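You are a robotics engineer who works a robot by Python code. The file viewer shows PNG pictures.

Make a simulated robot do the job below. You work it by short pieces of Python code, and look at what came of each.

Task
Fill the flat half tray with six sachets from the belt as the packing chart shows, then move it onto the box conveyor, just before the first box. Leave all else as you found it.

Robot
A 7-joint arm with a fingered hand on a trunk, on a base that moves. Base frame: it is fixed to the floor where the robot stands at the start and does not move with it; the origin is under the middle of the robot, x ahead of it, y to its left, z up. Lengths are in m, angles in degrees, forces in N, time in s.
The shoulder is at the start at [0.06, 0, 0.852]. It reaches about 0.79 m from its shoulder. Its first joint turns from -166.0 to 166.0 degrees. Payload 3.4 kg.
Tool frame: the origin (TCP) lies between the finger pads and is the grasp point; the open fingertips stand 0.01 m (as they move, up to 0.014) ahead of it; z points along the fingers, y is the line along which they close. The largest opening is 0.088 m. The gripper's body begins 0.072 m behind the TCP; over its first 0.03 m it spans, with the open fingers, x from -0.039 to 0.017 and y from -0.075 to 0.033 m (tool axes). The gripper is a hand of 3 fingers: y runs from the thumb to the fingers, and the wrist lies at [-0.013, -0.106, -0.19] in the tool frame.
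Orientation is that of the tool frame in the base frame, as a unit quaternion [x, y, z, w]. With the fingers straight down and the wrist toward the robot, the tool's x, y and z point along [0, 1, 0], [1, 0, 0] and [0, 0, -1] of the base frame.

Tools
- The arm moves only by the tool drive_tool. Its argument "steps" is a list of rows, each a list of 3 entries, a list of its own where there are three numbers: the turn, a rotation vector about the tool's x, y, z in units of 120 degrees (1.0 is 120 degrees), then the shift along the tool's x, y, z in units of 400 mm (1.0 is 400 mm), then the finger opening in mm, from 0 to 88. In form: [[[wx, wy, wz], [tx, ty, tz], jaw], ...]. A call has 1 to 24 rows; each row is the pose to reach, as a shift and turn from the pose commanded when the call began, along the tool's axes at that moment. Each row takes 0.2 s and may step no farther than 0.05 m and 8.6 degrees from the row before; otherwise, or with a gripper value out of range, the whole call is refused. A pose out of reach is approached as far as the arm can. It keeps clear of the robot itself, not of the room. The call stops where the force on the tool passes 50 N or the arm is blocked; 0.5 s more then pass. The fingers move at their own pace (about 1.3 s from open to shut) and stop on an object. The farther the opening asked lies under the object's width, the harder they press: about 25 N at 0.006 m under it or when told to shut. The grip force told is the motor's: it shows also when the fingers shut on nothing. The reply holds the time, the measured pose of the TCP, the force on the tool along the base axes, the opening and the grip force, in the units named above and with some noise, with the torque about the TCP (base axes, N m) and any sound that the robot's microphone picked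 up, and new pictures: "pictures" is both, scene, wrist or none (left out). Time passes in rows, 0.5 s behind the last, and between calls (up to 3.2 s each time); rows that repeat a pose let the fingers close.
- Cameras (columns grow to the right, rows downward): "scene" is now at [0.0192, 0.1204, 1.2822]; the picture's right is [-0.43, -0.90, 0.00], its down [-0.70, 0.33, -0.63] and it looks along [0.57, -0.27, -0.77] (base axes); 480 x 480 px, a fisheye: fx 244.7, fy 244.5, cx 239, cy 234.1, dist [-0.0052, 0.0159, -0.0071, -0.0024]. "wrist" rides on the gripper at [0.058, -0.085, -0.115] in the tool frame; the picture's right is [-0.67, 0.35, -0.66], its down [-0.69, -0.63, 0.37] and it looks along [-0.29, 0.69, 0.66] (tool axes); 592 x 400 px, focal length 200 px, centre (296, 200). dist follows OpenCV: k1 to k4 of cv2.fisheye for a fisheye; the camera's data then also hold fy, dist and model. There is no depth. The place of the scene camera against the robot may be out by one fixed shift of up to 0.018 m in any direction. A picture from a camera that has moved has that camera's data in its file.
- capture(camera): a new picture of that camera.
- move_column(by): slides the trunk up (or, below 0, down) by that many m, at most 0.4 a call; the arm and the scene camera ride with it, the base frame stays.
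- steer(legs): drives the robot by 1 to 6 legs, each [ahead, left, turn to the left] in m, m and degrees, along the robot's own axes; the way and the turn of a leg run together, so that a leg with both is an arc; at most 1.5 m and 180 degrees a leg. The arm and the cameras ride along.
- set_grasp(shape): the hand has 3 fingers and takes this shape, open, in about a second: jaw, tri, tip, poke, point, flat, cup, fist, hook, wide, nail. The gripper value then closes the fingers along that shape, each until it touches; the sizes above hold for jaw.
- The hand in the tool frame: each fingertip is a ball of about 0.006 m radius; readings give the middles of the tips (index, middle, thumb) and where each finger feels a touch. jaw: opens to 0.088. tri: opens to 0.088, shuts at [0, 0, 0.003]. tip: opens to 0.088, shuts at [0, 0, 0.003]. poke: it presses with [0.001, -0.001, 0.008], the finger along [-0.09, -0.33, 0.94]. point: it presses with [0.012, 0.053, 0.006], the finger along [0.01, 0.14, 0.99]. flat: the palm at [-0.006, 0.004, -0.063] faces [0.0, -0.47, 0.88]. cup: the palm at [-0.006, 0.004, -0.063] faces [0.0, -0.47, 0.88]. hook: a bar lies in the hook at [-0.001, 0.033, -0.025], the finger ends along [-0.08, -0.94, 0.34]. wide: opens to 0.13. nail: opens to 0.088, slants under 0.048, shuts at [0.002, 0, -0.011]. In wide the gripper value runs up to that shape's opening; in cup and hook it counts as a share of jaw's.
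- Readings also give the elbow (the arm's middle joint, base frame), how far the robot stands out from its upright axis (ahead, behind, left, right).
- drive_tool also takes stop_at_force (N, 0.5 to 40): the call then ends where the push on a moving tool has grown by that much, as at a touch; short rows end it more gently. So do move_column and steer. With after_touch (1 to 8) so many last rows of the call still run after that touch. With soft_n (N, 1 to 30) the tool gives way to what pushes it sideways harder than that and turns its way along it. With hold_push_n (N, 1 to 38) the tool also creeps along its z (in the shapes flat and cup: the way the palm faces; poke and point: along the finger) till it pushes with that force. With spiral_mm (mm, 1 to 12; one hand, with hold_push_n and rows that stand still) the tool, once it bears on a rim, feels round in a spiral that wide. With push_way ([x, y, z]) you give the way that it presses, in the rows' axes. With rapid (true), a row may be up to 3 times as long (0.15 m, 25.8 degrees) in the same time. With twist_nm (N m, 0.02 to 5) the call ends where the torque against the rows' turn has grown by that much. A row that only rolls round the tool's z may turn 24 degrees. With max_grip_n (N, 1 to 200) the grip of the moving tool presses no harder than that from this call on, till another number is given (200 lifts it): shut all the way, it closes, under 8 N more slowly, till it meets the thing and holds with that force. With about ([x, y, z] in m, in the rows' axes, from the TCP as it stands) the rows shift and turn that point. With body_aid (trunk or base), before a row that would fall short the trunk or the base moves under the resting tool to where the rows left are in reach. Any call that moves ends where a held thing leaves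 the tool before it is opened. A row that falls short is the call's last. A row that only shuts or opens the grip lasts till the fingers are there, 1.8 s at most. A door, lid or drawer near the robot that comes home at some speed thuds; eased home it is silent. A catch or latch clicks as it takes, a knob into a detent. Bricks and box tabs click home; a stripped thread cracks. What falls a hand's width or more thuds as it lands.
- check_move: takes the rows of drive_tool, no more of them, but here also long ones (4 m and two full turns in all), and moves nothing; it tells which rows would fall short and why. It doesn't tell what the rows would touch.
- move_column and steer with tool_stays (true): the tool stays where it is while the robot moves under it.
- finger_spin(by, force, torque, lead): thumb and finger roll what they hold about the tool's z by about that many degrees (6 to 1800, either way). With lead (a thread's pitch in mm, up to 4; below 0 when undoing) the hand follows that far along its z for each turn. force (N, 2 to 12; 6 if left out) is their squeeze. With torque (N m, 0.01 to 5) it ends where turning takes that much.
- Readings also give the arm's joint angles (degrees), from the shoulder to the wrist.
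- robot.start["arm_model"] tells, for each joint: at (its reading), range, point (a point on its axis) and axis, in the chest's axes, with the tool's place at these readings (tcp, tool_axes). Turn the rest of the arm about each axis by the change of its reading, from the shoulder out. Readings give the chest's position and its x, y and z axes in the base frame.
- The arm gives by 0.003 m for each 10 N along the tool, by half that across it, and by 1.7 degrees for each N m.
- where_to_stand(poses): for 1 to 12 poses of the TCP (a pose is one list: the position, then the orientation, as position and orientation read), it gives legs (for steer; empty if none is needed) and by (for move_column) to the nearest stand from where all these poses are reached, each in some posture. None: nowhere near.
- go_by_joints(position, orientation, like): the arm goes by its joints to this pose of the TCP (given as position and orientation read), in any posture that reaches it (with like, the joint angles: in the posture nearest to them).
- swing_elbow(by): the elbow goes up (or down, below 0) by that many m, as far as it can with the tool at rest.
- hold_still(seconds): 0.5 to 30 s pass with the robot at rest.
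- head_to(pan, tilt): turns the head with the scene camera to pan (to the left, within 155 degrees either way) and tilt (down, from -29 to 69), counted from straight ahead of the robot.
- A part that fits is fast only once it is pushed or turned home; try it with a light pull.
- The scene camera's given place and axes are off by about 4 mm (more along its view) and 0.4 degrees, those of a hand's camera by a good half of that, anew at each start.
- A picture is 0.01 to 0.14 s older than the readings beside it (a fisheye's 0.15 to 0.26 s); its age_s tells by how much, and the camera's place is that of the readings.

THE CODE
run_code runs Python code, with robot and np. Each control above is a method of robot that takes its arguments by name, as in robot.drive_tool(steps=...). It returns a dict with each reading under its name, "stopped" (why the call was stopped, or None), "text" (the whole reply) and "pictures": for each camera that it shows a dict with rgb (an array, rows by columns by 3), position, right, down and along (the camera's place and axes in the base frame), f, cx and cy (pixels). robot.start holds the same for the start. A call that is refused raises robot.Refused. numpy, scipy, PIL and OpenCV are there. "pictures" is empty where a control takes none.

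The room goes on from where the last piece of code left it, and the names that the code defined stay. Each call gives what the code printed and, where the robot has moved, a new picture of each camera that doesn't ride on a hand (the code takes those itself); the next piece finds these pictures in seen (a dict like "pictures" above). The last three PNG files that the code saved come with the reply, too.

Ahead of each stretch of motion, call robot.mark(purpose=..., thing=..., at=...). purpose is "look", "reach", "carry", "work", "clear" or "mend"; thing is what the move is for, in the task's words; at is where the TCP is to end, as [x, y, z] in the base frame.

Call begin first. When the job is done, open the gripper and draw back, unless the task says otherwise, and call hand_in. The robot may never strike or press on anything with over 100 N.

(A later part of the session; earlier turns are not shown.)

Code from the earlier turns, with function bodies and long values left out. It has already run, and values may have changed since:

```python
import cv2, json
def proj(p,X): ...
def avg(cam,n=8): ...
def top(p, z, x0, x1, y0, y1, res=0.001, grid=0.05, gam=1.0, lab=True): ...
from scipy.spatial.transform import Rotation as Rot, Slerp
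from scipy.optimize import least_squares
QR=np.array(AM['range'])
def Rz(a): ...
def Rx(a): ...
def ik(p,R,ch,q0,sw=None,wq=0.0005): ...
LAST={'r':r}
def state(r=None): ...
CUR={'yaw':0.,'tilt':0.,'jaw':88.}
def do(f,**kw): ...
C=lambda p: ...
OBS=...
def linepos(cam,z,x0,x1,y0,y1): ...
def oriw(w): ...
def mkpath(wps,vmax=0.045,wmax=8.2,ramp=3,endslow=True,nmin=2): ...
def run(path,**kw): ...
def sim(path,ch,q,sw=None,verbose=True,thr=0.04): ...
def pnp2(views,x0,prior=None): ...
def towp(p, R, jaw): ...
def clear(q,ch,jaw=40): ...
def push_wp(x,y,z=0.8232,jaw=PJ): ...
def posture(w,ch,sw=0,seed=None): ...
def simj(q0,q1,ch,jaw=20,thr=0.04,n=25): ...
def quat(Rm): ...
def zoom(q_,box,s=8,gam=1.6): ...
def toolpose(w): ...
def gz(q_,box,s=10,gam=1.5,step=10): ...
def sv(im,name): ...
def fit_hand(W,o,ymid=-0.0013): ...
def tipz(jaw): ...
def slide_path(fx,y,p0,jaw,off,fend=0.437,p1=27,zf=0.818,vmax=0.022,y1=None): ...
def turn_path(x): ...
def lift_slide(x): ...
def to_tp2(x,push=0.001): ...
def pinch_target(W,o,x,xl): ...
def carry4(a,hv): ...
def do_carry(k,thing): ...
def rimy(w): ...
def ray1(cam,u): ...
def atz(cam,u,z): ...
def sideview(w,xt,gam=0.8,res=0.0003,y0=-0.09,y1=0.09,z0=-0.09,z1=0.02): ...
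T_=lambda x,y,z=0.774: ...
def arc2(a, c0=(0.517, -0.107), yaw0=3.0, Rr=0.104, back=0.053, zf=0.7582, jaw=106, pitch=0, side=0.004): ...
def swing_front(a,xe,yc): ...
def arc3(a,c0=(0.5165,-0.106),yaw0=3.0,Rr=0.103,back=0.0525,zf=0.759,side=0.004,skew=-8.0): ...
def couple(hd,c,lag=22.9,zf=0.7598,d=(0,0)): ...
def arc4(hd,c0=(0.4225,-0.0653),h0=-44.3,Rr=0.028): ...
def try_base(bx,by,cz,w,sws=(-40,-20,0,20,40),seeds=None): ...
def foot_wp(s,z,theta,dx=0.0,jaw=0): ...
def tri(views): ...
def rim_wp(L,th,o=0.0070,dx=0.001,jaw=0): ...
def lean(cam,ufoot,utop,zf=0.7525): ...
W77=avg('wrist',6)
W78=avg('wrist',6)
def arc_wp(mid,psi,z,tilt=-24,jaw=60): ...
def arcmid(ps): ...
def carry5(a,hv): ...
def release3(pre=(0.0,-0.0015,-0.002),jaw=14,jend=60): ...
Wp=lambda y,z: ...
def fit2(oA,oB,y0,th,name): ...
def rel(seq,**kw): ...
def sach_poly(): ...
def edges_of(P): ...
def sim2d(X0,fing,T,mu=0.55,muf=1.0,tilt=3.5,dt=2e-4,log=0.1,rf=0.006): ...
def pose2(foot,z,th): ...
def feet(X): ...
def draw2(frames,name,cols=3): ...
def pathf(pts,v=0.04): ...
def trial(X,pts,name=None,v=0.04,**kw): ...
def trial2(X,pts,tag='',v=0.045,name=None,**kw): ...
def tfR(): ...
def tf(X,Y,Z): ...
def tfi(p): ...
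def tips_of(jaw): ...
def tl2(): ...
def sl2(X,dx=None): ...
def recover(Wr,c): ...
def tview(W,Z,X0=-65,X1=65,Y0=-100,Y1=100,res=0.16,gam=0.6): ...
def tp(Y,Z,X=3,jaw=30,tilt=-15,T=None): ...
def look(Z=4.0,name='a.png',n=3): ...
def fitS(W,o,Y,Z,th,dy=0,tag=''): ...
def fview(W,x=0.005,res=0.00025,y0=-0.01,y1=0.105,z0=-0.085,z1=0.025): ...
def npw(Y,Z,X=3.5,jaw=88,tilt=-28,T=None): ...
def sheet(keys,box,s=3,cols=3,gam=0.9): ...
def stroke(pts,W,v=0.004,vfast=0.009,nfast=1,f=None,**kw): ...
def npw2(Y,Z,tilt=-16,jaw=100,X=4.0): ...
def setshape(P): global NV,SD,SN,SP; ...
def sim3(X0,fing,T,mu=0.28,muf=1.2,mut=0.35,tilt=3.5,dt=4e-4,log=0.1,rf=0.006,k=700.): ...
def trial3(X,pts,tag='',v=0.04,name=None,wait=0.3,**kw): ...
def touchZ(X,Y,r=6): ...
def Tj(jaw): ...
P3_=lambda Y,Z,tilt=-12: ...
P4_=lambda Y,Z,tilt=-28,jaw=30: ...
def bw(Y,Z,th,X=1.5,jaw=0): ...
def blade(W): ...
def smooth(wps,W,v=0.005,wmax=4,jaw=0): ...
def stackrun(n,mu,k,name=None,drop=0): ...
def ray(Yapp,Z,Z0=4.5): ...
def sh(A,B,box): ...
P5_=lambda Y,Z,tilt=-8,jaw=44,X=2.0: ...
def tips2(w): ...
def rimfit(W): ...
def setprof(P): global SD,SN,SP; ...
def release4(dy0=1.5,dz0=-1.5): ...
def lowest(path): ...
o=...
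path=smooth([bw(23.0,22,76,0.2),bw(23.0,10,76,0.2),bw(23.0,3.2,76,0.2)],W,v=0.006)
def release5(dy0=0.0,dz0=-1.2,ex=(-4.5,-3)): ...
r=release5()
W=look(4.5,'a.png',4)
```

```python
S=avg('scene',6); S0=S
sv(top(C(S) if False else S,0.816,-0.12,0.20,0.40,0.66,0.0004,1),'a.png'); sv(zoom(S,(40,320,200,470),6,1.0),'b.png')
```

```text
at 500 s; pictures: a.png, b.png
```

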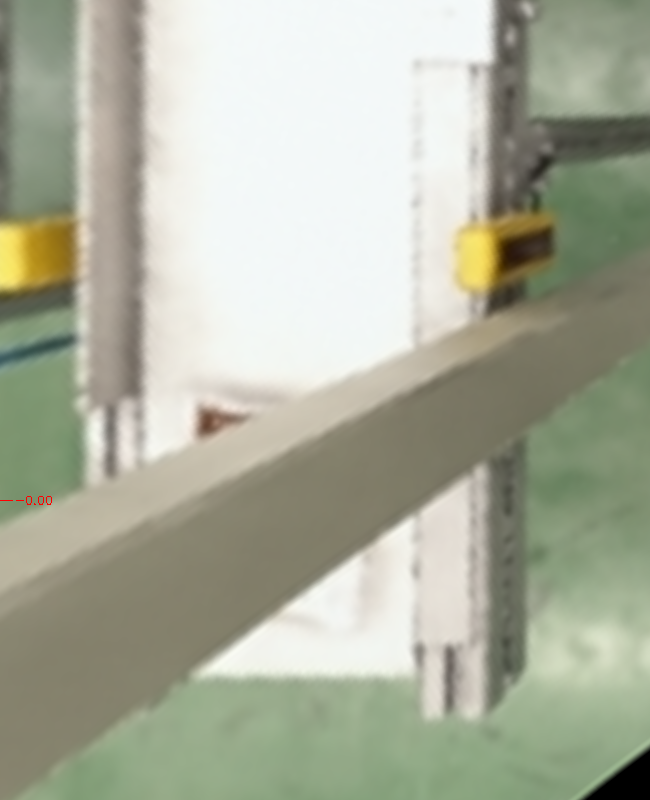

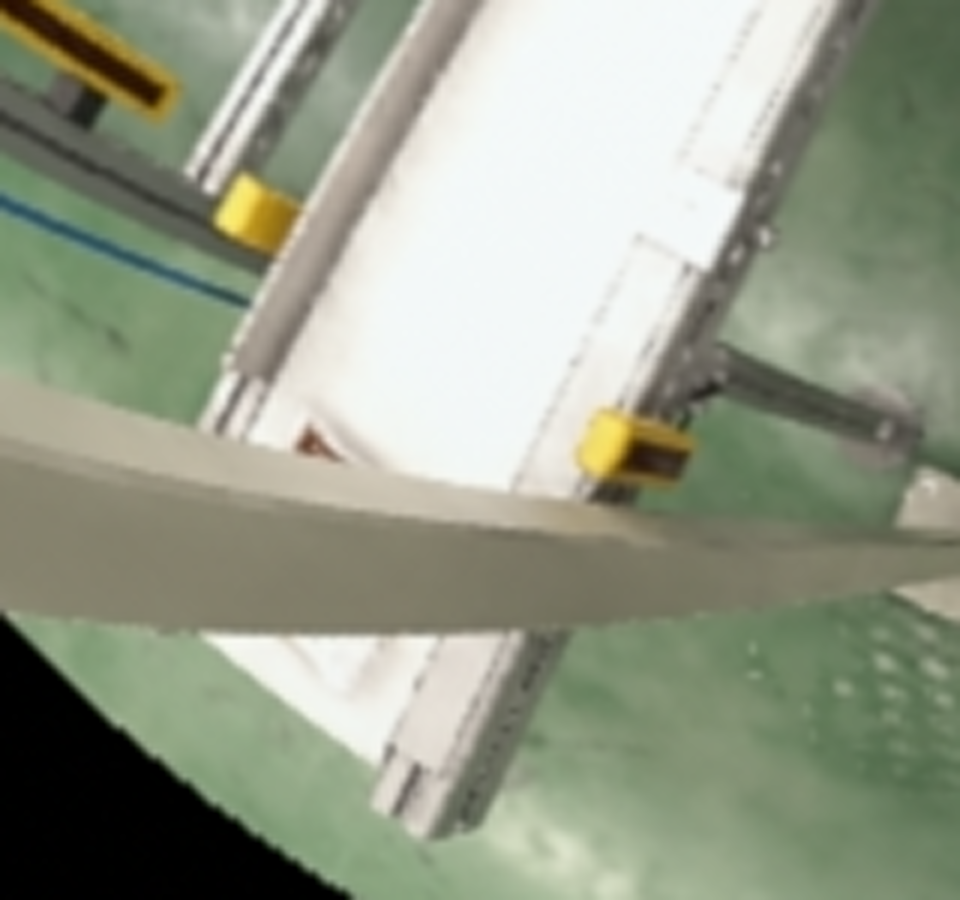

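```python
sv(top(C(W77),0.8155,-0.10,0.20,0.38,0.64,0.0003,0.01,gam=3),'a.png')
p,R,ch,q=state(); print(np.round(QR))
def cage_wp(xc,y,z,lean=0,jaw=104,pitch=0,dpsi=0):
    # fingers at -x, thumb at +x; (xc,y,z) = middle between finger pair and thumb; lean>0: hand leans to +y
    T=Tj(jaw); R_=Rz(dpsi)@Rx(-lean)@oriw([0,0,0,270,-pitch,jaw,-90]); m=0.25*(T[0]+T[1])+0.5*T[2]
    return np.array([xc,y,z])-R_@m,R_
for lean in (0,5,10):
  for pitch in (0,-3):
    for sw in (10,25,40,55):
        t_,R_=cage_wp(0.003,0.5455,0.818,lean,104,pitch)
        q_,e,ea,pts=ik(t_,R_,ch,np.array([-70,30,20,90,20,60,-90.]),sw,0.0001)
        print(lean,pitch,sw,round(e,4),np.round(q_),'elbow',pts[3].round(2),{k:(round(float(v[0]),3),v[1]) for k,v in clear(q_,ch,104).items() if v[0]<0.04 and k not in('belt',)})
for lean in (0,-8,-15):
    for xc in (0.30,0.34,0.38,0.42,0.46):
        t_,R_=cage_wp(xc,0.54,0.818,lean); q_,e,ea,pts=ik(t_,R_,ch,np.array([-40,40,20,70,20,60,-90.]),20,0.0001); print(lean,xc,round(e,4),np.round(q_))
```

```text
[[-164.  164.]
 [ -84.  118.]
 [-147.  147.]
 [   2.  147.]
 [-164.  164.]
 [-115.  115.]
 [-172.  172.]]
0 0 10 0.0 [-90.  39.  16.  76.  30.  61. -93.] elbow [0.19 0.27 1.1 ] {'post': (-0.007, 'fore'), 'postbox': (0.04, 'fore'), 'rail_far': (0.033, 'tip'), 'mast': (0.006, 'elbow')}
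0 0 25 0.0 [-77.  44.  37.  76.  13.  58. -83.] elbow [0.22 0.28 1.09] {'post': (0.008, 'fore'), 'rail_far': (0.033, 'tip')}
0 0 40 0.0 [-67.  51.  54.  76.  -4.  57. -73.] elbow [0.26 0.29 1.07] {'post': (0.011, 'cam'), 'rail_far': (0.033, 'tip')}
0 0 55 0.0 [-62.  60.  69.  76. -22.  59. -64.] elbow [0.28 0.3  1.04] {'post': (0.011, 'cam'), 'rail_far': (0.033, 'tip')}
0 -3 10 0.0 [-89.  40.  16.  77.  34.  61. -96.] elbow [0.19 0.27 1.1 ] {'post': (0.001, 'fore'), 'rail_far': (0.033, 'tip'), 'mast': (0.01, 'elbow')}
0 -3 25 0.0 [-75.  44.  37.  77.  17.  57. -87.] elbow [0.23 0.28 1.09] {'post': (0.011, 'cam'), 'rail_far': (0.033, 'tip')}
0 -3 40 0.0 [-66.  51.  54.  77.  -1.  56. -77.] elbow [0.26 0.29 1.07] {'post': (0.011, 'cam'), 'rail_far': (0.033, 'tip')}
0 -3 55 0.0 [-60.  60.  69.  77. -19.  57. -66.] elbow [0.29 0.3  1.04] {'post': (0.011, 'cam'), 'rail_far': (0.033, 'tip')}
5 0 10 0.0 [-91.  43.  14.  70.  30.  67. -89.] elbow [0.18 0.28 1.09] {'post': (-0.001, 'fore'), 'guide': (0.039, 'hand'), 'rail_far': (0.034, 'tip'), 'mast': (0.008, 'elbow')}
5 0 25 0.0 [-79.  47.  35.  70.  14.  64. -81.] elbow [0.22 0.29 1.08] {'post': (0.012, 'fore'), 'guide': (0.039, 'hand'), 'rail_far': (0.034, 'tip'), 'mast': (0.038, 'upper')}
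5 0 40 0.0 [-71.  54.  52.  70.  -3.  63. -72.] elbow [0.25 0.3  1.06] {'post': (0.021, 'cam'), 'guide': (0.039, 'hand'), 'rail_far': (0.034, 'tip')}
5 0 55 0.0 [-65.  62.  67.  70. -19.  65. -63.] elbow [0.27 0.31 1.03] {'post': (0.021, 'cam'), 'guide': (0.039, 'hand'), 'rail_far': (0.034, 'tip')}
5 -3 10 0.0 [-90.  43.  14.  71.  33.  67. -91.] elbow [0.19 0.28 1.09] {'post': (0.005, 'fore'), 'guide': (0.037, 'hand'), 'rail_far': (0.033, 'tip'), 'mast': (0.012, 'elbow')}
5 -3 25 0.0 [-78.  47.  35.  71.  17.  63. -83.] elbow [0.22 0.29 1.08] {'post': (0.019, 'fore'), 'guide': (0.037, 'hand'), 'rail_far': (0.033, 'tip')}
5 -3 40 0.0 [-69.  54.  52.  71.   0.  62. -75.] elbow [0.25 0.3  1.06] {'post': (0.021, 'cam'), 'guide': (0.037, 'hand'), 'rail_far': (0.033, 'tip')}
5 -3 55 0.0 [-63.  62.  67.  71. -16.  63. -66.] elbow [0.28 0.31 1.03] {'post': (0.021, 'cam'), 'guide': (0.037, 'hand'), 'rail_far': (0.033, 'tip')}
10 0 10 0.0 [-92.  48.  13.  63.  30.  73. -85.] elbow [0.18 0.29 1.07] {'post': (-0.001, 'fore'), 'guide': (0.034, 'hand'), 'rail_far': (0.034, 'tip'), 'mast': (0.011, 'elbow')}
10 0 25 0.0 [-82.  51.  33.  63.  14.  71. -78.] elbow [0.21 0.3  1.06] {'post': (0.016, 'fore'), 'guide': (0.034, 'hand'), 'rail_far': (0.034, 'tip'), 'mast': (0.033, 'upper')}
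10 0 40 0.0 [-74.  56.  50.  63.  -1.  70. -70.] elbow [0.24 0.31 1.05] {'post': (0.028, 'fore'), 'guide': (0.034, 'hand'), 'rail_far': (0.034, 'tip')}
10 0 55 0.0 [-69.  64.  65.  63. -17.  71. -63.] elbow [0.26 0.31 1.02] {'post': (0.032, 'cam'), 'guide': (0.034, 'hand'), 'rail_far': (0.034, 'tip')}
10 -3 10 0.0 [-91.  47.  13.  65.  33.  73. -87.] elbow [0.19 0.29 1.07] {'post': (0.006, 'fore'), 'guide': (0.032, 'hand'), 'rail_far': (0.034, 'tip'), 'mast': (0.014, 'upper')}
10 -3 25 0.0 [-81.  51.  33.  65.  17.  70. -80.] elbow [0.22 0.3  1.06] {'post': (0.023, 'fore'), 'guide': (0.032, 'hand'), 'rail_far': (0.034, 'tip'), 'mast': (0.037, 'upper')}
10 -3 40 0.0 [-72.  56.  50.  65.   2.  68. -72.] elbow [0.24 0.31 1.05] {'post': (0.031, 'cam'), 'guide': (0.032, 'hand'), 'rail_far': (0.034, 'tip')}
10 -3 55 0.0 [-67.  64.  65.  65. -14.  69. -64.] elbow [0.26 0.31 1.02] {'post': (0.031, 'cam'), 'guide': (0.032, 'hand'), 'rail_far': (0.034, 'tip')}
0 0.3 0.0 [ -51.   49.   27.   64.   15.   84. -112.]
0 0.34 0.0 [ -50.   54.   25.   55.   14.   89. -114.]
0 0.38 0.0 [ -50.   60.   23.   41.   13.   97. -116.]
0 0.42 0.0026 [ -53.   74.   14.   14.   19.  110. -117.]
0 0.46 0.0145 [ -50.   74.   14.   14.   18.  109. -120.]
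-8 0.3 0.0 [ -46.   43.   29.   74.   18.   74. -119.]
-8 0.34 0.0 [ -45.   47.   27.   66.   17.   80. -121.]
-8 0.38 0.0 [ -45.   53.   25.   56.   16.   86. -123.]
-8 0.42 0.0 [ -45.   61.   23.   41.   15.   94. -124.]
-8 0.46 0.0042 [ -49.   74.   14.   14.   22.  107. -125.]
-15 0.3 0.0 [ -42.   40.   32.   82.   21.   67. -126.]
-15 0.34 0.0 [ -41.   43.   29.   75.   20.   73. -129.]
-15 0.38 0.0 [ -40.   48.   27.   66.   19.   78. -130.]
-15 0.42 0.0 [ -41.   54.   25.   54.   18.   85. -131.]
-15 0.46 0.0 [ -42.   65.   22.   34.   18.   95. -131.]
at 500 s; pictures: a.png
```

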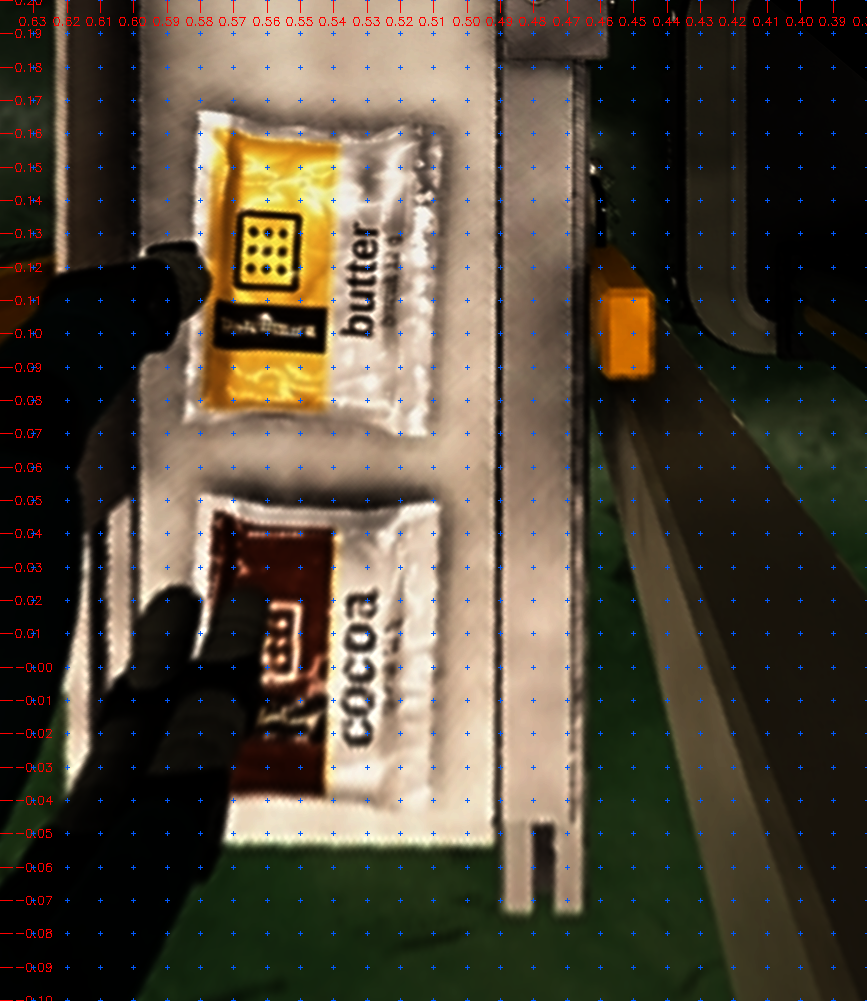

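```python
OBS['post']=(np.array([0.046,0.403,0.]),np.array([0.10,0.457,2.]))
def cw(xc,y,z,lean=0,jaw=104,pitch=0,dpsi=0):
    t_,R_=cage_wp(xc,y,z,lean,jaw,pitch,dpsi); return t_,R_,jaw
def rowsTR(L):
    p,R,ch,q=state(); out=[]
    for t_,R_,j in L:
        rv=np.degrees(Rot.from_matrix(R.T@R_).as_rotvec())/120; out.append([[float(a) for a in rv],[float(a) for a in R.T@(t_-p)/0.4],float(j)])
    return out
def simTR(L,ch,q,sw=None,thr=0.04):
    worst={}; qs=[q]; bad=0
    for t_,R_,j in L:
        q,e,ea,pts=ik(t_,R_,ch,q,sw,0.002); qs.append(q); bad+=(e>0.002 or ea>1)
        for k,v_ in clear(q,ch,j).items():
            if k not in worst or v_[0]<worst[k][0]: worst[k]=v_
    qs=np.array(qs); print(' rows',len(L),'bad',bad,'qend',np.round(q),'elbow',pts[3].round(2),{k:(round(float(v_[0]),3),v_[1]) for k,v_ in worst.items() if v_[0]<thr}); return q
for xc,z in ((0.003,0.86),(0.10,0.88),(0.16,0.885)):
    t_,R_,j=cw(xc,0.545,z,7); q1,e,ea,pts=ik(t_,R_,ch,np.array([-70,50,50,70,0,60,-75.]),42,0.0001); print(xc,e); simj(q,q1,ch,34,thr=0.06,n=61)
for x in (0.385,0.40):
    w=push_wp(x,0.568,0.874); q2=posture(w,ch,12); print(x,np.round(q2))
    q3=sim(mkpath([w,push_wp(x,0.59),push_wp(x,0.515)]),ch,q2)
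    a=np.array(push_wp(x,0.515),float)
    q4=sim(mkpath([a,a+[0,0.003,0.016,0,0,0,0],[x,0.488,0.866,-8,-30,50,0],[x,0.425,0.868,-52,-56,40,0],[x,0.402,0.838,-82,-76,34,0],[x,0.409,0.8200,-90,-81,34,0],[x,0.45,0.8176,-90,-81,34,0]]),ch,q3)
    sim(mkpath(carry5([x,0.45,0.8176,-90,-81,0,0],bw(44,30,76,0.3))),ch,q4)
```

```text
0.003 5.250917548474349e-09
 joints [ 52.   6.  55. 113. -34.  67. 102.] -> [-72.  53.  55.  64.  -4.  71. -68.] near {'post': (0.021, 'fore'), 'belt': (0.035, 'tip'), 'guide': (0.022, 'tip'), 'rail_far': (0.041, 'tip'), 'tray': (0.056, 'tip'), 'stack': (0.037, 'tip'), 'mast': (0.051, 'upper')}
  tcp [[0.56, 0.02, 0.86], [0.57, 0.08, 0.86], [0.57, 0.14, 0.86], [0.56, 0.2, 0.87], [0.54, 0.26, 0.87], [0.52, 0.31, 0.87], [0.49, 0.36, 0.87], [0.45, 0.4, 0.87], [0.41, 0.44, 0.87], [0.36, 0.48, 0.87], [0.31, 0.51, 0.87], [0.25, 0.53, 0.87], [0.19, 0.54, 0.87], [0.13, 0.55, 0.87], [0.07, 0.55, 0.86], [0.0, 0.54, 0.86]]
0.1 4.109724515438659e-09
 joints [ 52.   6.  55. 113. -34.  67. 102.] -> [-59.  50.  57.  65.  -3.  79. -75.] near {'belt': (0.049, 'tip'), 'guide': (0.044, 'tip'), 'tray': (0.057, 'tip'), 'stack': (0.037, 'tip')}
  tcp [[0.56, 0.02, 0.86], [0.56, 0.07, 0.86], [0.57, 0.13, 0.86], [0.56, 0.18, 0.87], [0.54, 0.23, 0.87], [0.52, 0.28, 0.87], [0.5, 0.33, 0.88], [0.47, 0.37, 0.88], [0.43, 0.4, 0.88], [0.4, 0.44, 0.88], [0.35, 0.47, 0.88], [0.31, 0.49, 0.88], [0.26, 0.51, 0.88], [0.21, 0.53, 0.88], [0.16, 0.54, 0.88], [0.1, 0.54, 0.88]]
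0.16 6.001566579122624e-09
 joints [ 52.   6.  55. 113. -34.  67. 102.] -> [-54.  51.  56.  62.  -2.  85. -80.] near {'belt': (0.055, 'tip'), 'guide': (0.048, 'tip'), 'tray': (0.058, 'tip'), 'stack': (0.037, 'tip')}
  tcp [[0.56, 0.02, 0.86], [0.56, 0.07, 0.86], [0.56, 0.12, 0.87], [0.56, 0.17, 0.87], [0.55, 0.22, 0.87], [0.53, 0.27, 0.88], [0.51, 0.31, 0.88], [0.48, 0.35, 0.88], [0.45, 0.38, 0.89], [0.42, 0.42, 0.89], [0.38, 0.45, 0.89], [0.35, 0.47, 0.89], [0.3, 0.5, 0.89], [0.26, 0.52, 0.89], [0.21, 0.53, 0.88], [0.16, 0.54, 0.88]]
0.385 [-48.  20.  35. 103. -68.  45. 123.]
 rows 5 bad 0 qend [-47.  15.  31. 119. -78.  37. 138.] qmin [-52.  15.  31. 100. -78.  37. 123.] qmax [-47.  28.  35. 119. -68.  46. 138.] maxstep [3. 6. 2. 8. 5. 4. 5.] elbow [0.25 0.16 1.17]
  near: {'belt': (0.001, 'tip'), 'guide': (0.001, 'thumb'), 'rail_far': (0.011, 'thumb')}
 rows 18 bad 0 qend [-78.   4. -29. 139.  89.  29.  60.] qmin [-78. -14. -33. 118. -78.  18.  59.] qmax [-42.  15.  33. 146.  89.  39. 145.] maxstep [ 9.  7. 13.  4. 22.  8. 20.] elbow [0.22 0.12 1.18]
  near: {'belt': (-0.001, 'tip'), 'table': (0.024, 'pip'), 'sideguide': (0.014, 'pip')}
 rows 16 bad 0 qend [-54.   8. -51. 116. -22.  60.  99.] qmin [-78. -12. -51. 110. -22.  28.  60.] qmax [-49.   8. -28. 140.  89.  69.  99.] maxstep [ 6.  7.  4.  5. 14.  7. 13.] elbow [0.25 0.11 1.18]
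  near: {'belt': (0.004, 'tip'), 'tray': (0.036, 'tip')}
0.4 [-47.  21.  34. 102. -67.  44. 121.]
 rows 5 bad 0 qend [-46.  15.  30. 118. -78.  35. 136.] qmin [-51.  15.  30.  99. -78.  35. 121.] qmax [-46.  28.  34. 118. -67.  44. 136.] maxstep [3. 6. 2. 8. 5. 4. 5.] elbow [0.25 0.16 1.17]
  near: {'belt': (0.001, 'tip'), 'guide': (0.01, 'thumb'), 'rail_far': (0.011, 'thumb')}
 rows 18 bad 0 qend [-66.   6. -20. 137.  87.  30.  60.] qmin [-66. -12. -23. 117. -78.  20.  59.] qmax [-41.  15.  31. 144.  87.  37. 142.] maxstep [ 6.  7. 10.  4. 19.  7. 17.] elbow [0.23 0.13 1.18]
  near: {'belt': (-0.001, 'tip'), 'table': (0.022, 'pip'), 'sideguide': (0.014, 'pip')}
 rows 16 bad 0 qend [-45.   7. -42. 116. -24.  61. 101.] qmin [-66.  -9. -42. 110. -24.  30.  60.] qmax [-40.   7. -20. 138.  87.  69. 101.] maxstep [ 4.  6.  4.  4. 12.  6. 11.] elbow [0.25 0.1  1.18]
  near: {'belt': (0.003, 'tip'), 'tray': (0.036, 'tip')}
at 500 s; pictures: none, as the robot has not moved
```

```python
def drawpost(Wp,sc=2):
    c=C(Wp) if Wp.get('model')!='fisheye' else Wp; im=cv2.resize(Wp['rgb'],None,fx=sc,fy=sc,interpolation=cv2.INTER_CUBIC); im=np.ascontiguousarray((255*(im/255.)**0.7).astype(np.uint8))
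    lo,hi=OBS['post']
    for x,y,col in ((lo[0],hi[1],(255,0,0)),(hi[0],hi[1],(0,255,0)),(hi[0],lo[1],(0,0,255)),(lo[0],lo[1],(255,255,0))):
        for z in np.arange(0.3,1.25,0.025):
            P=np.array([x,y,z])
            if (P-c['position'])@c['along']>0.02:
                u=(proj(c,P)+.5)*sc
                if np.all(np.abs(u)<5000): cv2.circle(im,(int(u[0]),int(u[1])),2,col,-1)
    return im
sv(drawpost(W77),'a.png'); sv(drawpost(W78),'b.png'); sv(drawpost(S0)[560:960,:700],'c.png')
```

```text
at 500 s; pictures: a.png, b.png, c.png
```

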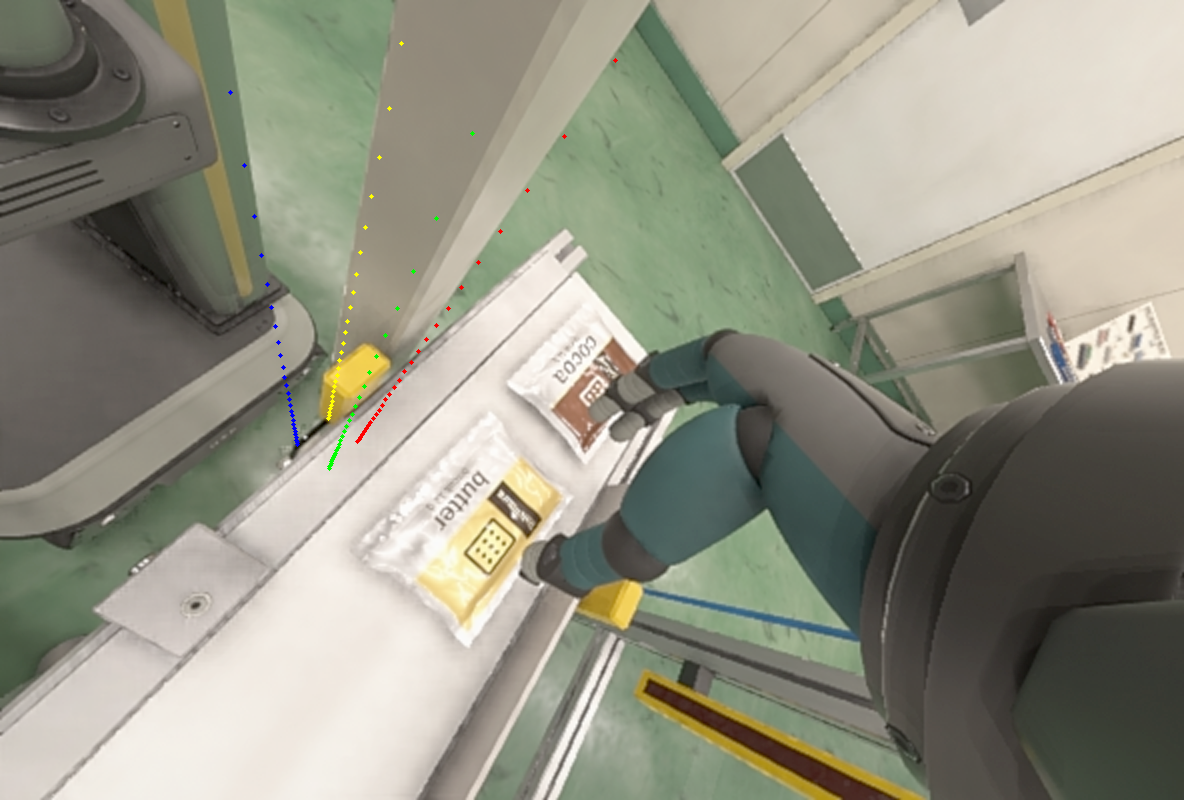

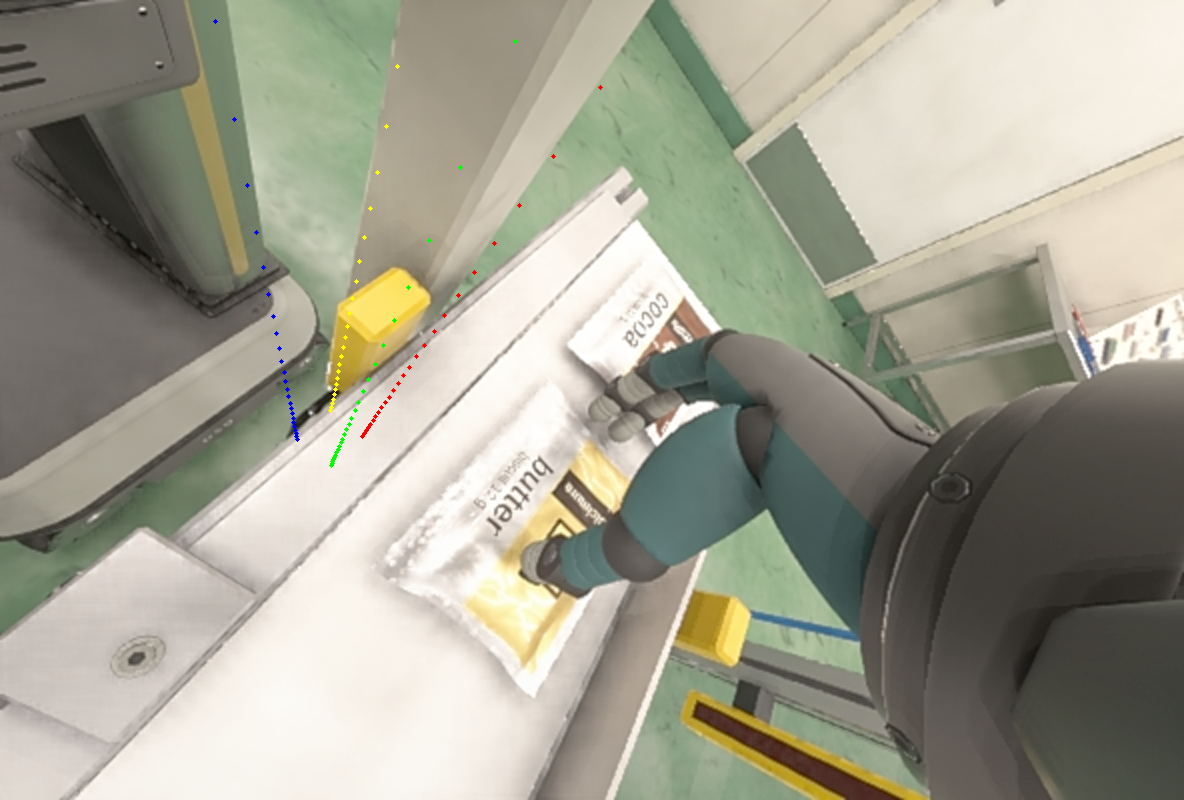

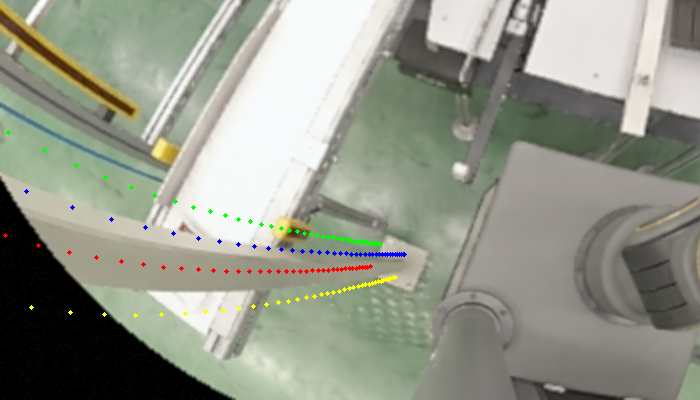

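```python
def azl(c,u,v):
    d=ray(c,u,v); return np.array(c['position'][:2]),d[:2]/np.linalg.norm(d[:2])
cw_=C(W77); L={'wL':azl(cw_,197.5,0),'wR':azl(cw_,325,0),'sU':azl(S0,50,390.5),'sD':azl(S0,90,425)}
print({k:(a.round(3),b.round(3)) for k,(a,b) in L.items()})
def f_(x):
    x0,x1,y0,y1=x; cr=lambda k,P:np.cross(np.r_[L[k][1],0],np.r_[np.array(P)-L[k][0],0])[2]
    return [cr('wL',(x1,y0)),cr('wR',(x0,y1)),cr('sU',(x1,y1)),cr('sD',(x0,y0)),0.3*((x1-x0)-(y1-y0))]
o_=least_squares(f_,[0.03,0.07,0.40,0.44]); print(o_.x.round(4),o_.fun.round(4))
```

```text
{'wL': (array([0.159, 0.483]), array([-0.8, -0.6])), 'wR': (array([0.159, 0.483]), array([-0.972, -0.235])), 'sU': (array([0.161, 0.269]), array([-0.43 ,  0.903])), 'sD': (array([0.161, 0.269]), array([-0.589,  0.808]))}
[0.048  0.0744 0.4222 0.4553] [-0.0016  0.0014 -0.0017  0.0011 -0.002 ]
at 500 s; pictures: none, as the robot has not moved
```

```python
OBS['post']=(np.array([0.044,0.415,0.]),np.array([0.083,0.457,2.]))
robot.mark(purpose='reach',thing='cocoa sachet (#6) on the belt',at=[0.002,0.543,0.819])
t_,R_,j=cw(0.14,0.545,0.885,7); q1,e,ea,pts=ik(t_,R_,ch,np.array([-55,50,50,65,0,80,-75.]),45,0.0001)
simj(q,q1,ch,34,thr=0.05,n=61)
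r=do(robot.go_by_joints,position=[float(a) for a in t_],orientation=quat(R_),like=[float(a) for a in q1])
p,R,ch,q=state()
P=mkpath([[0.14,0.545,0.885,0,0,34],[0.06,0.545,0.872,0,0,75],[0.003,0.545,0.848,0,0,106]],vmax=0.022,ramp=3)
L=[cw(w[0],w[1],w[2],7,106)[:2]+(w[5],) for w in P]; simTR(L,ch,q)
rows=rowsTR(L); print(robot.check_move(steps=rows)['text'])
```

```text
joints [ 52.   6.  55. 113. -34.  67. 102.] -> [-54.  52.  59.  64.  -5.  83. -77.] near {'guide': (0.048, 'tip'), 'stack': (0.037, 'tip')}
  tcp [[0.56, 0.02, 0.86], [0.56, 0.07, 0.86], [0.57, 0.12, 0.87], [0.56, 0.18, 0.87], [0.54, 0.23, 0.87], [0.53, 0.27, 0.88], [0.5, 0.32, 0.88], [0.48, 0.36, 0.88], [0.44, 0.39, 0.88], [0.41, 0.42, 0.89], [0.37, 0.45, 0.89], [0.33, 0.48, 0.89], [0.29, 0.5, 0.89], [0.24, 0.52, 0.89], [0.19, 0.53, 0.88], [0.14, 0.54, 0.88]]
t 504.4 pos [0.1398, 0.5433, 0.882] q [-0.706, 0.706, -0.045, -0.044] F [1.0, -0.9, 1.0] w 0.033 gf 0.1 stopped None
   joints [-53.4, 52.1, 60.2, 63.8, -5.6, 83.1, -76.9] elbow [0.3006, 0.273, 1.0688] chest [0.1357, 0.081, 0.9233] base [0.1362, 0.0791, -0.3]
 rows 9 bad 0 qend [-70.  55.  58.  66.  -8.  69. -67.] elbow [0.25 0.3  1.06] {'post': (0.021, 'cam'), 'belt': (0.023, 'tip')}
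every row is in reach
fingertips at the last pose, as now bent (base frame): [[-0.02, 0.538, 0.841], [-0.02, 0.553, 0.84], [0.026, 0.544, 0.842]]
at 504 s; pictures: scene
```

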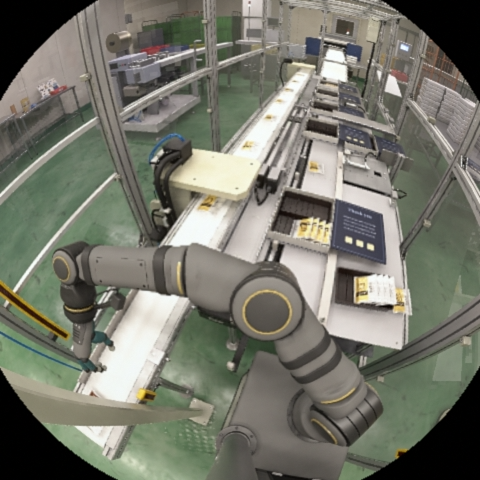

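```python
W=avg('wrist',4); W142=W
sv(top(C(W),0.8162,-0.09,0.12,0.44,0.64,0.00025,0.01,gam=2),'b.png'); sv(zoom(seen['scene'],(40,240,180,420),6,1.0),'a.png'); print(toolpose(W)[0],W['position'])
```

```text
[0.1402 0.5447 0.8821] [0.2253 0.5003 1.0029]
at 504 s; pictures: b.png, a.png
```

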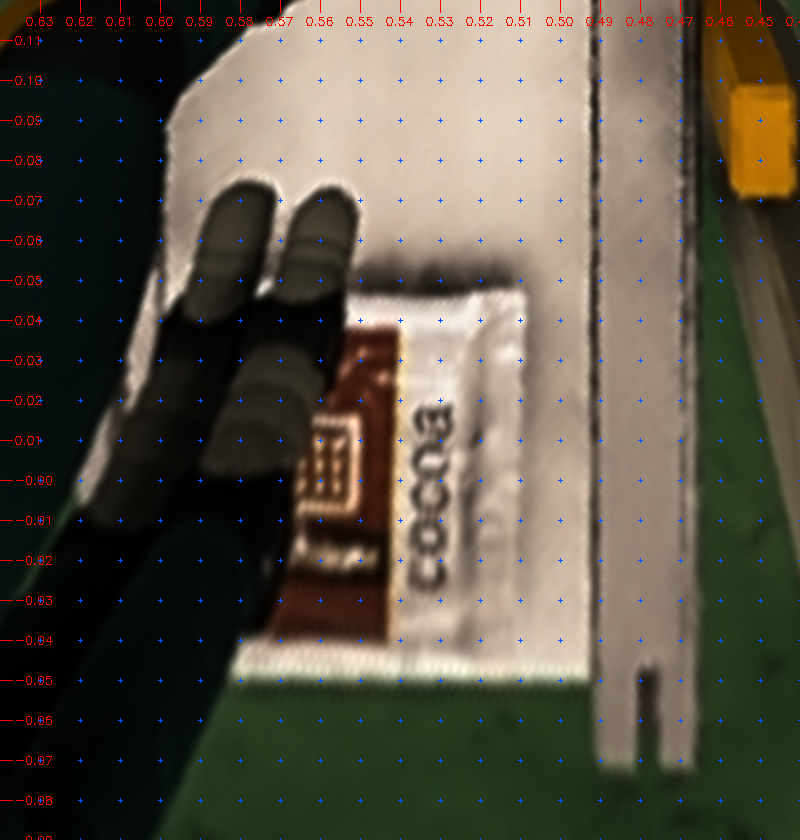

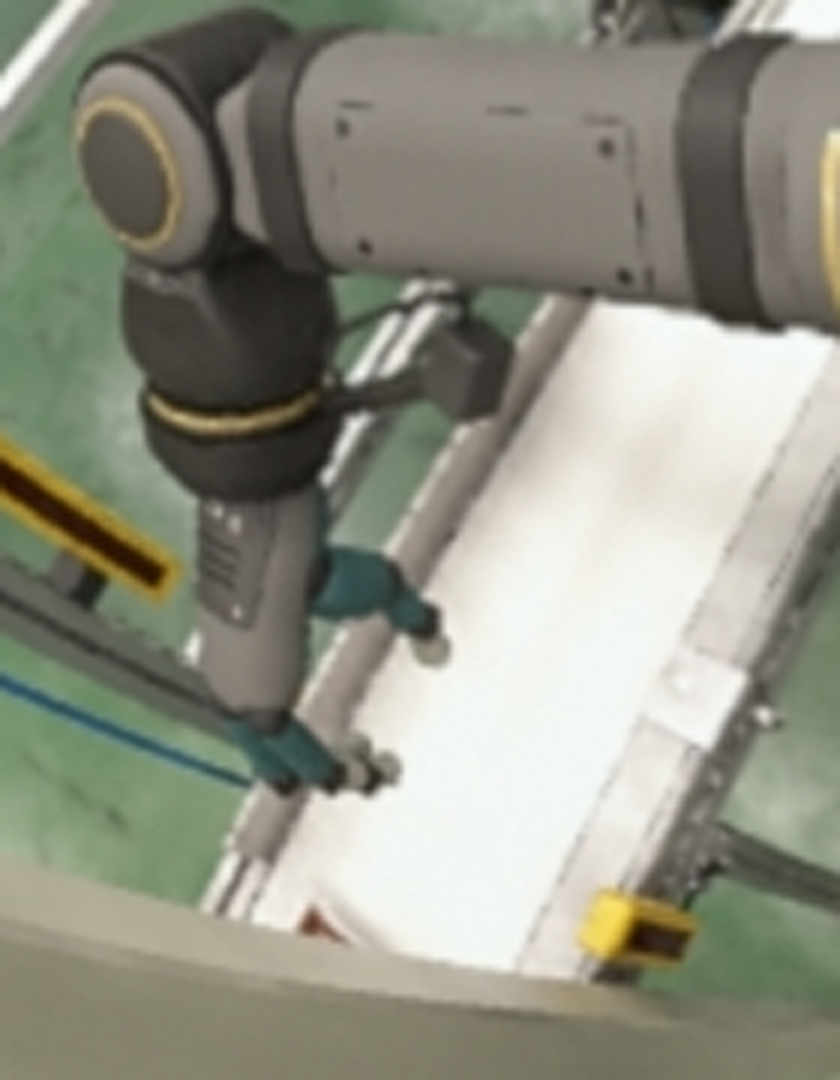

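```python
P=mkpath([[0.14,0.544,0.882,0,0,34],[0.06,0.544,0.872,0,0,75],[0.001,0.544,0.846,0,0,106]],vmax=0.02,ramp=3)
L=[cw(w[0],w[1],w[2],7,106)[:2]+(w[5],) for w in P]
r=do(robot.drive_tool,steps=rowsTR(L)); CUR['jaw']=106; print(r['fingertips'])
W=avg('wrist',4); W143=W; pt,Rt=toolpose(W); print('tips',np.round([pt+Rt@t_ for t_ in r['fingertips']],4),W['position'])
sv(top(C(W),0.8162,-0.09,0.09,0.46,0.62,0.0002,0.01,gam=2),'b.png'); sv(gz(W,(200,130,400,350),5,2.0),'a.png')
```

```text
t 507.0 pos [0.0021, 0.5424, 0.8425] q [-0.705, 0.706, -0.041, -0.043] F [0.2, 0.3, -0.9] w 0.1024 gf 0.1 stopped None
   joints [-69.2, 54.6, 58.0, 66.9, -7.2, 68.5, -66.8] elbow [0.2506, 0.2983, 1.0573] chest [0.1355, 0.0811, 0.9233] base [0.1362, 0.0791, -0.3]
   >> joints allow a turn about the tool's z of: [80.0, -30.0]
[[0.0051, 0.0548, 0.0003], [-0.0099, 0.0589, -0.0015], [-0.0006, -0.0583, -0.0034]]
tips [[-0.0528  0.5385  0.8438]
 [-0.0569  0.5536  0.8438]
 [ 0.0603  0.5445  0.8467]] [0.0871 0.4979 0.9637]
at 507 s; pictures: scene, b.png, a.png
```

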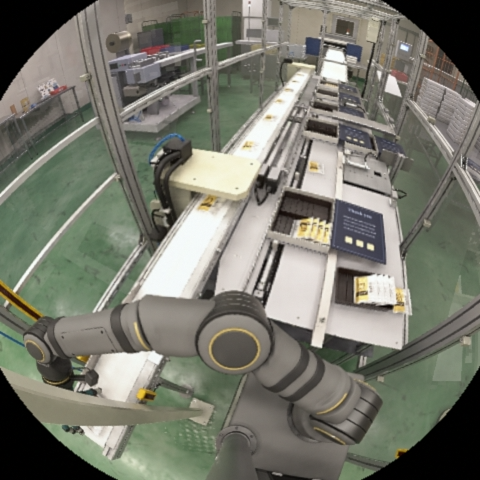

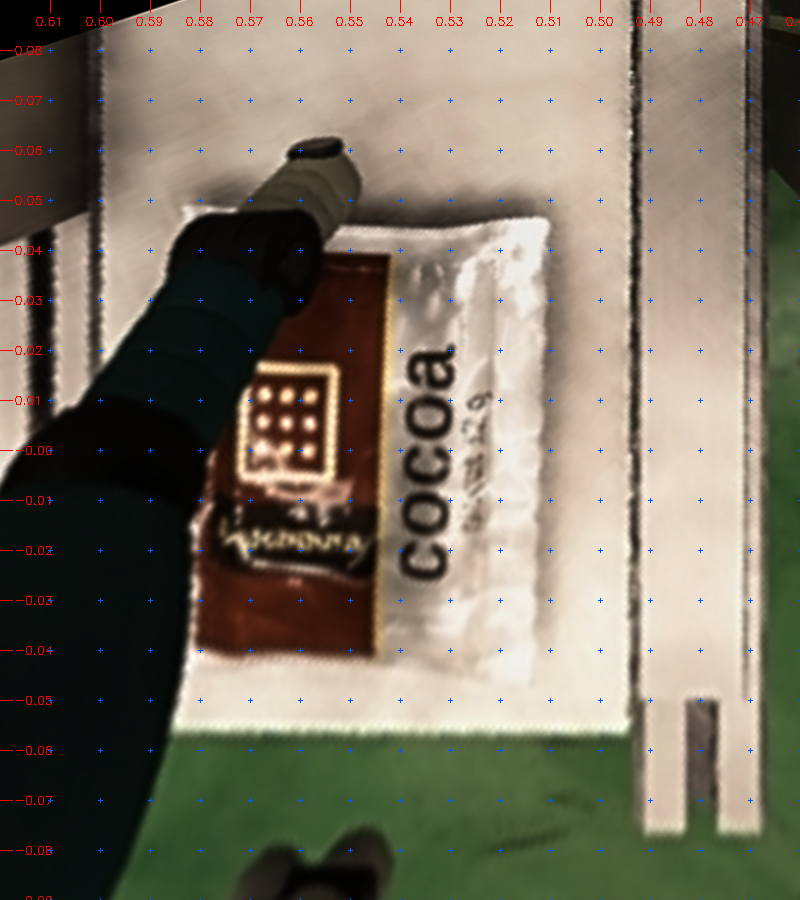

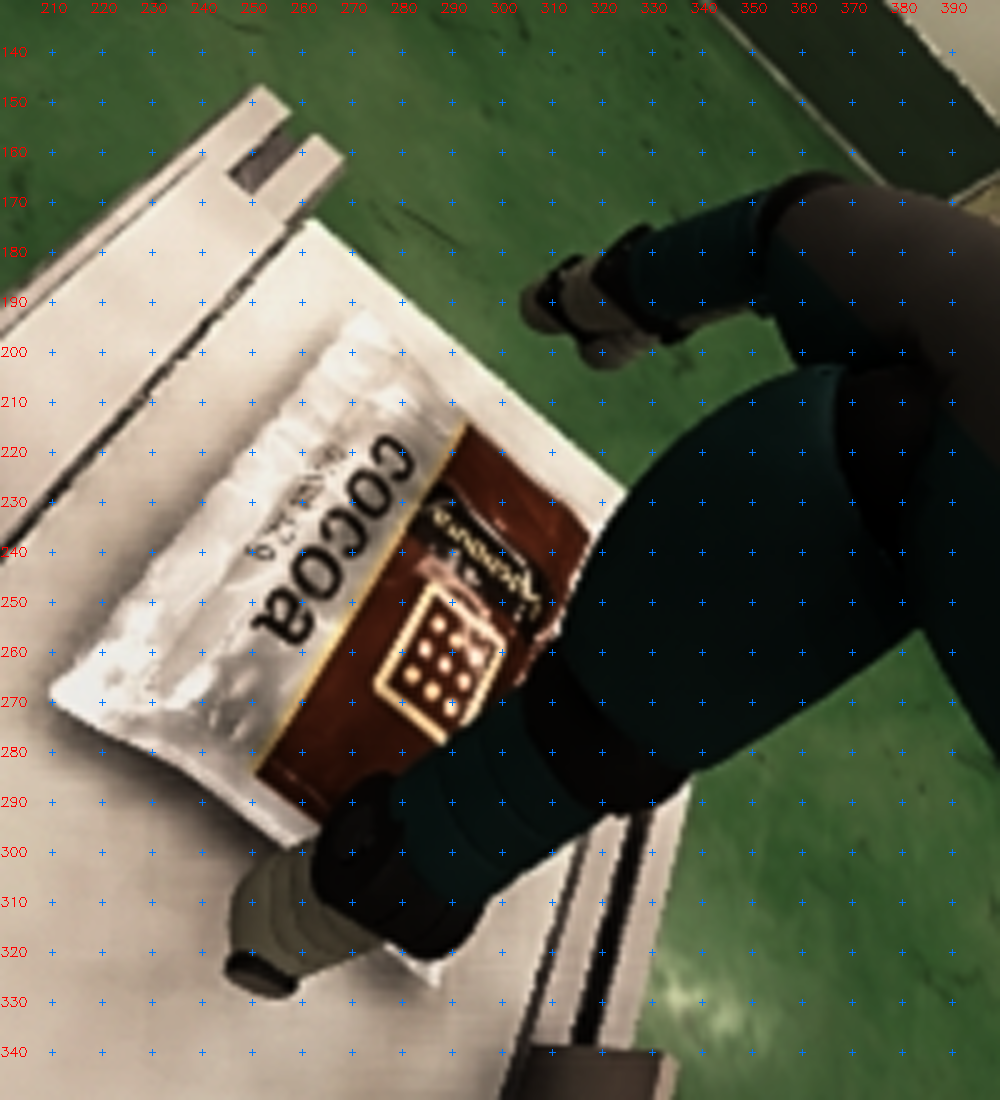

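```python
r=robot.capture(camera='wrist'); print(r.get('fingertips'),r.get('opening'),r.get('time'))
o={'c3':(209.0,269.0),'c2':(287.4,327.2),'c4':(272.0,190.6),'y4':(250.8,283.4),'y2':(292.6,213.8),'l2':(274.2,266.6),'l3':(288.0,245.4),'l4':(301.4,258.0)}
t,Rs=pnp2([(C(W),o,1)],np.array([0.0,0.547,0.816,0,0,0.])); print(t.round(4),Rot.from_matrix(Rs).as_euler('xyz',degrees=True).round(1))
print(linepos(C(W),0.810,0.0,0.03,0.48,0.50),linepos(C(W),0.8095,0.06,0.08,0.59,0.61))
```

```text
None None None
res [ 0.3  0.2  0.2  0.1  0.2  0.1 -0.7 -0.8 -0.2 -1.2  1.1  0.1 -1.8  0.3  0.1  0.7]
[0.0018 0.5475 0.818 ] [ 0.5 -1.  -2.4]
0.493 0.6081
at 507 s; pictures: none, as the robot has not moved
```

```python
p,R,ch,q=state(); pt,Rt=toolpose(W); off=p-pt; print(off)
T=np.array(LAST['r']['fingertips']); m_=0.25*(T[0]+T[1])+0.5*T[2]
def cw2(xc,y,z,lean,jaw,pitch=-1,dpsi=0,m=m_):
    R_=Rz(dpsi)@Rx(-lean)@oriw([0,0,0,270,-pitch,jaw,-90]); return np.array([xc,y,z])+off-R_@m,R_,jaw
print(pt+Rt@m_)
L=[cw2(0.0008,0.5473,z,6,106) for z in (0.840,0.833,0.827,0.8225,0.8202)]
simTR(L,ch,q); r=do(robot.drive_tool,steps=rowsTR(L)); print(r['fingertips'])
W=avg('wrist',3); W144=W; pt,Rt=toolpose(W); print('tips',np.round([pt+Rt@t_ for t_ in r['fingertips']],4))
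sv(top(C(W),0.8178,-0.09,0.09,0.46,0.62,0.0002,0.01,gam=2),'b.png')
```

```text
[ 0.0001 -0.0012 -0.0009]
[0.0027 0.5453 0.8452]
 rows 5 bad 0 qend [-69.  57.  57.  69.  -8.  64. -69.] elbow [0.25 0.3  1.05] {'post': (0.02, 'cam'), 'belt': (-0.004, 'thumb'), 'guide': (0.04, 'hand'), 'rail_far': (0.033, 'tip')}
t 508.7 pos [0.0001, 0.5442, 0.8174] q [-0.706, 0.707, -0.031, -0.042] F [0.7, -0.6, 0.6] w 0.1019 gf 0.1 stopped None
   joints [-68.7, 56.6, 57.4, 69.1, -7.7, 64.6, -68.7] elbow [0.2548, 0.2993, 1.0514] chest [0.1355, 0.0811, 0.9233] base [0.1362, 0.0791, -0.3]
   >> joints allow a turn about the tool's z of: [70.0, -30.0]
[[0.0051, 0.0548, 0.0003], [-0.0099, 0.0589, -0.0015], [-0.0009, -0.059, -0.0039]]
tips [[-0.0533  0.5406  0.8181]
 [-0.0574  0.5557  0.8183]
 [ 0.0606  0.5471  0.82  ]]
at 509 s; pictures: scene, b.png
```

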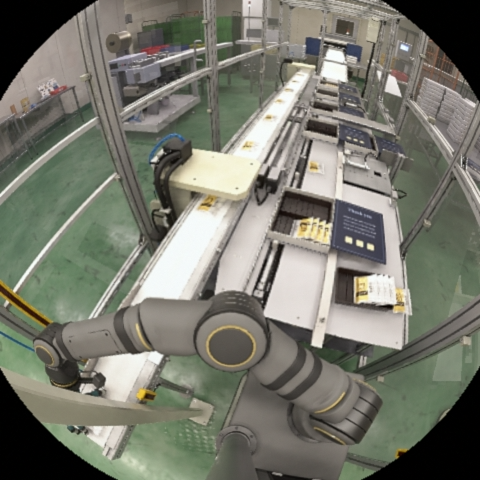

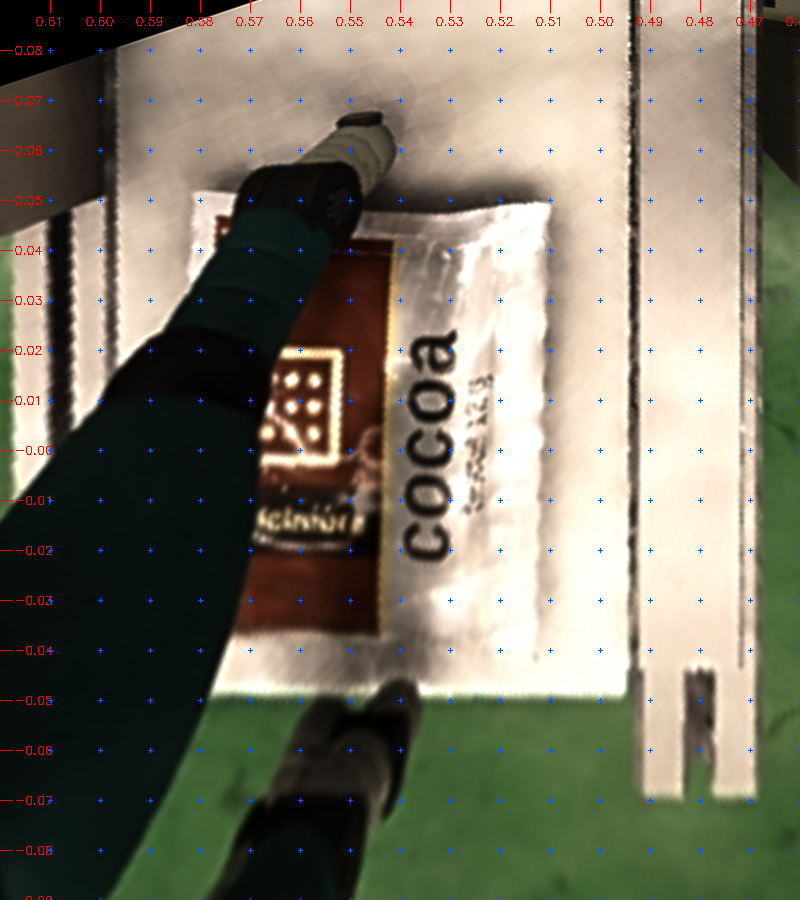

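```python
robot.mark(purpose='work',thing='cocoa sachet (#6) along the belt',at=[0.40,0.54,0.818])
p,R,ch,q=state()
L=[(p+[dx,0,0],R,99) for dx in (0.002,0.004,0.008,0.014,0.022,0.031,0.038,0.042)]
r=do(robot.drive_tool,steps=rowsTR(L)); print(r['fingertips']); CUR['jaw']=99
W=avg('wrist',3); W145=W; pt,Rt=toolpose(W); print('tips',np.round([pt+Rt@t_ for t_ in r['fingertips']],4))
sv(top(C(W),0.817,-0.05,0.13,0.46,0.62,0.0002,0.01,gam=2),'b.png')
```

```text
t 511.0 pos [0.0414, 0.5452, 0.8175] q [0.706, -0.706, 0.032, 0.043] F [0.5, 0.3, 0.7] w 0.0957 gf 0.1 stopped None
   joints [-62.8, 55.9, 58.0, 71.2, -7.1, 66.6, -72.6] elbow [0.2753, 0.2949, 1.0561] chest [0.1355, 0.0811, 0.9233] base [0.1362, 0.0791, -0.3]
   >> joints allow a turn about the tool's z of: [80.0, -40.0]
[[0.005, 0.0538, -0.0001], [-0.0099, 0.0551, -0.0001], [0.0004, -0.0564, -0.0011]]
tips [[-0.0112  0.5409  0.8193]
 [-0.0126  0.5558  0.8177]
 [ 0.0989  0.5455  0.8181]]
at 511 s; pictures: scene, b.png
```

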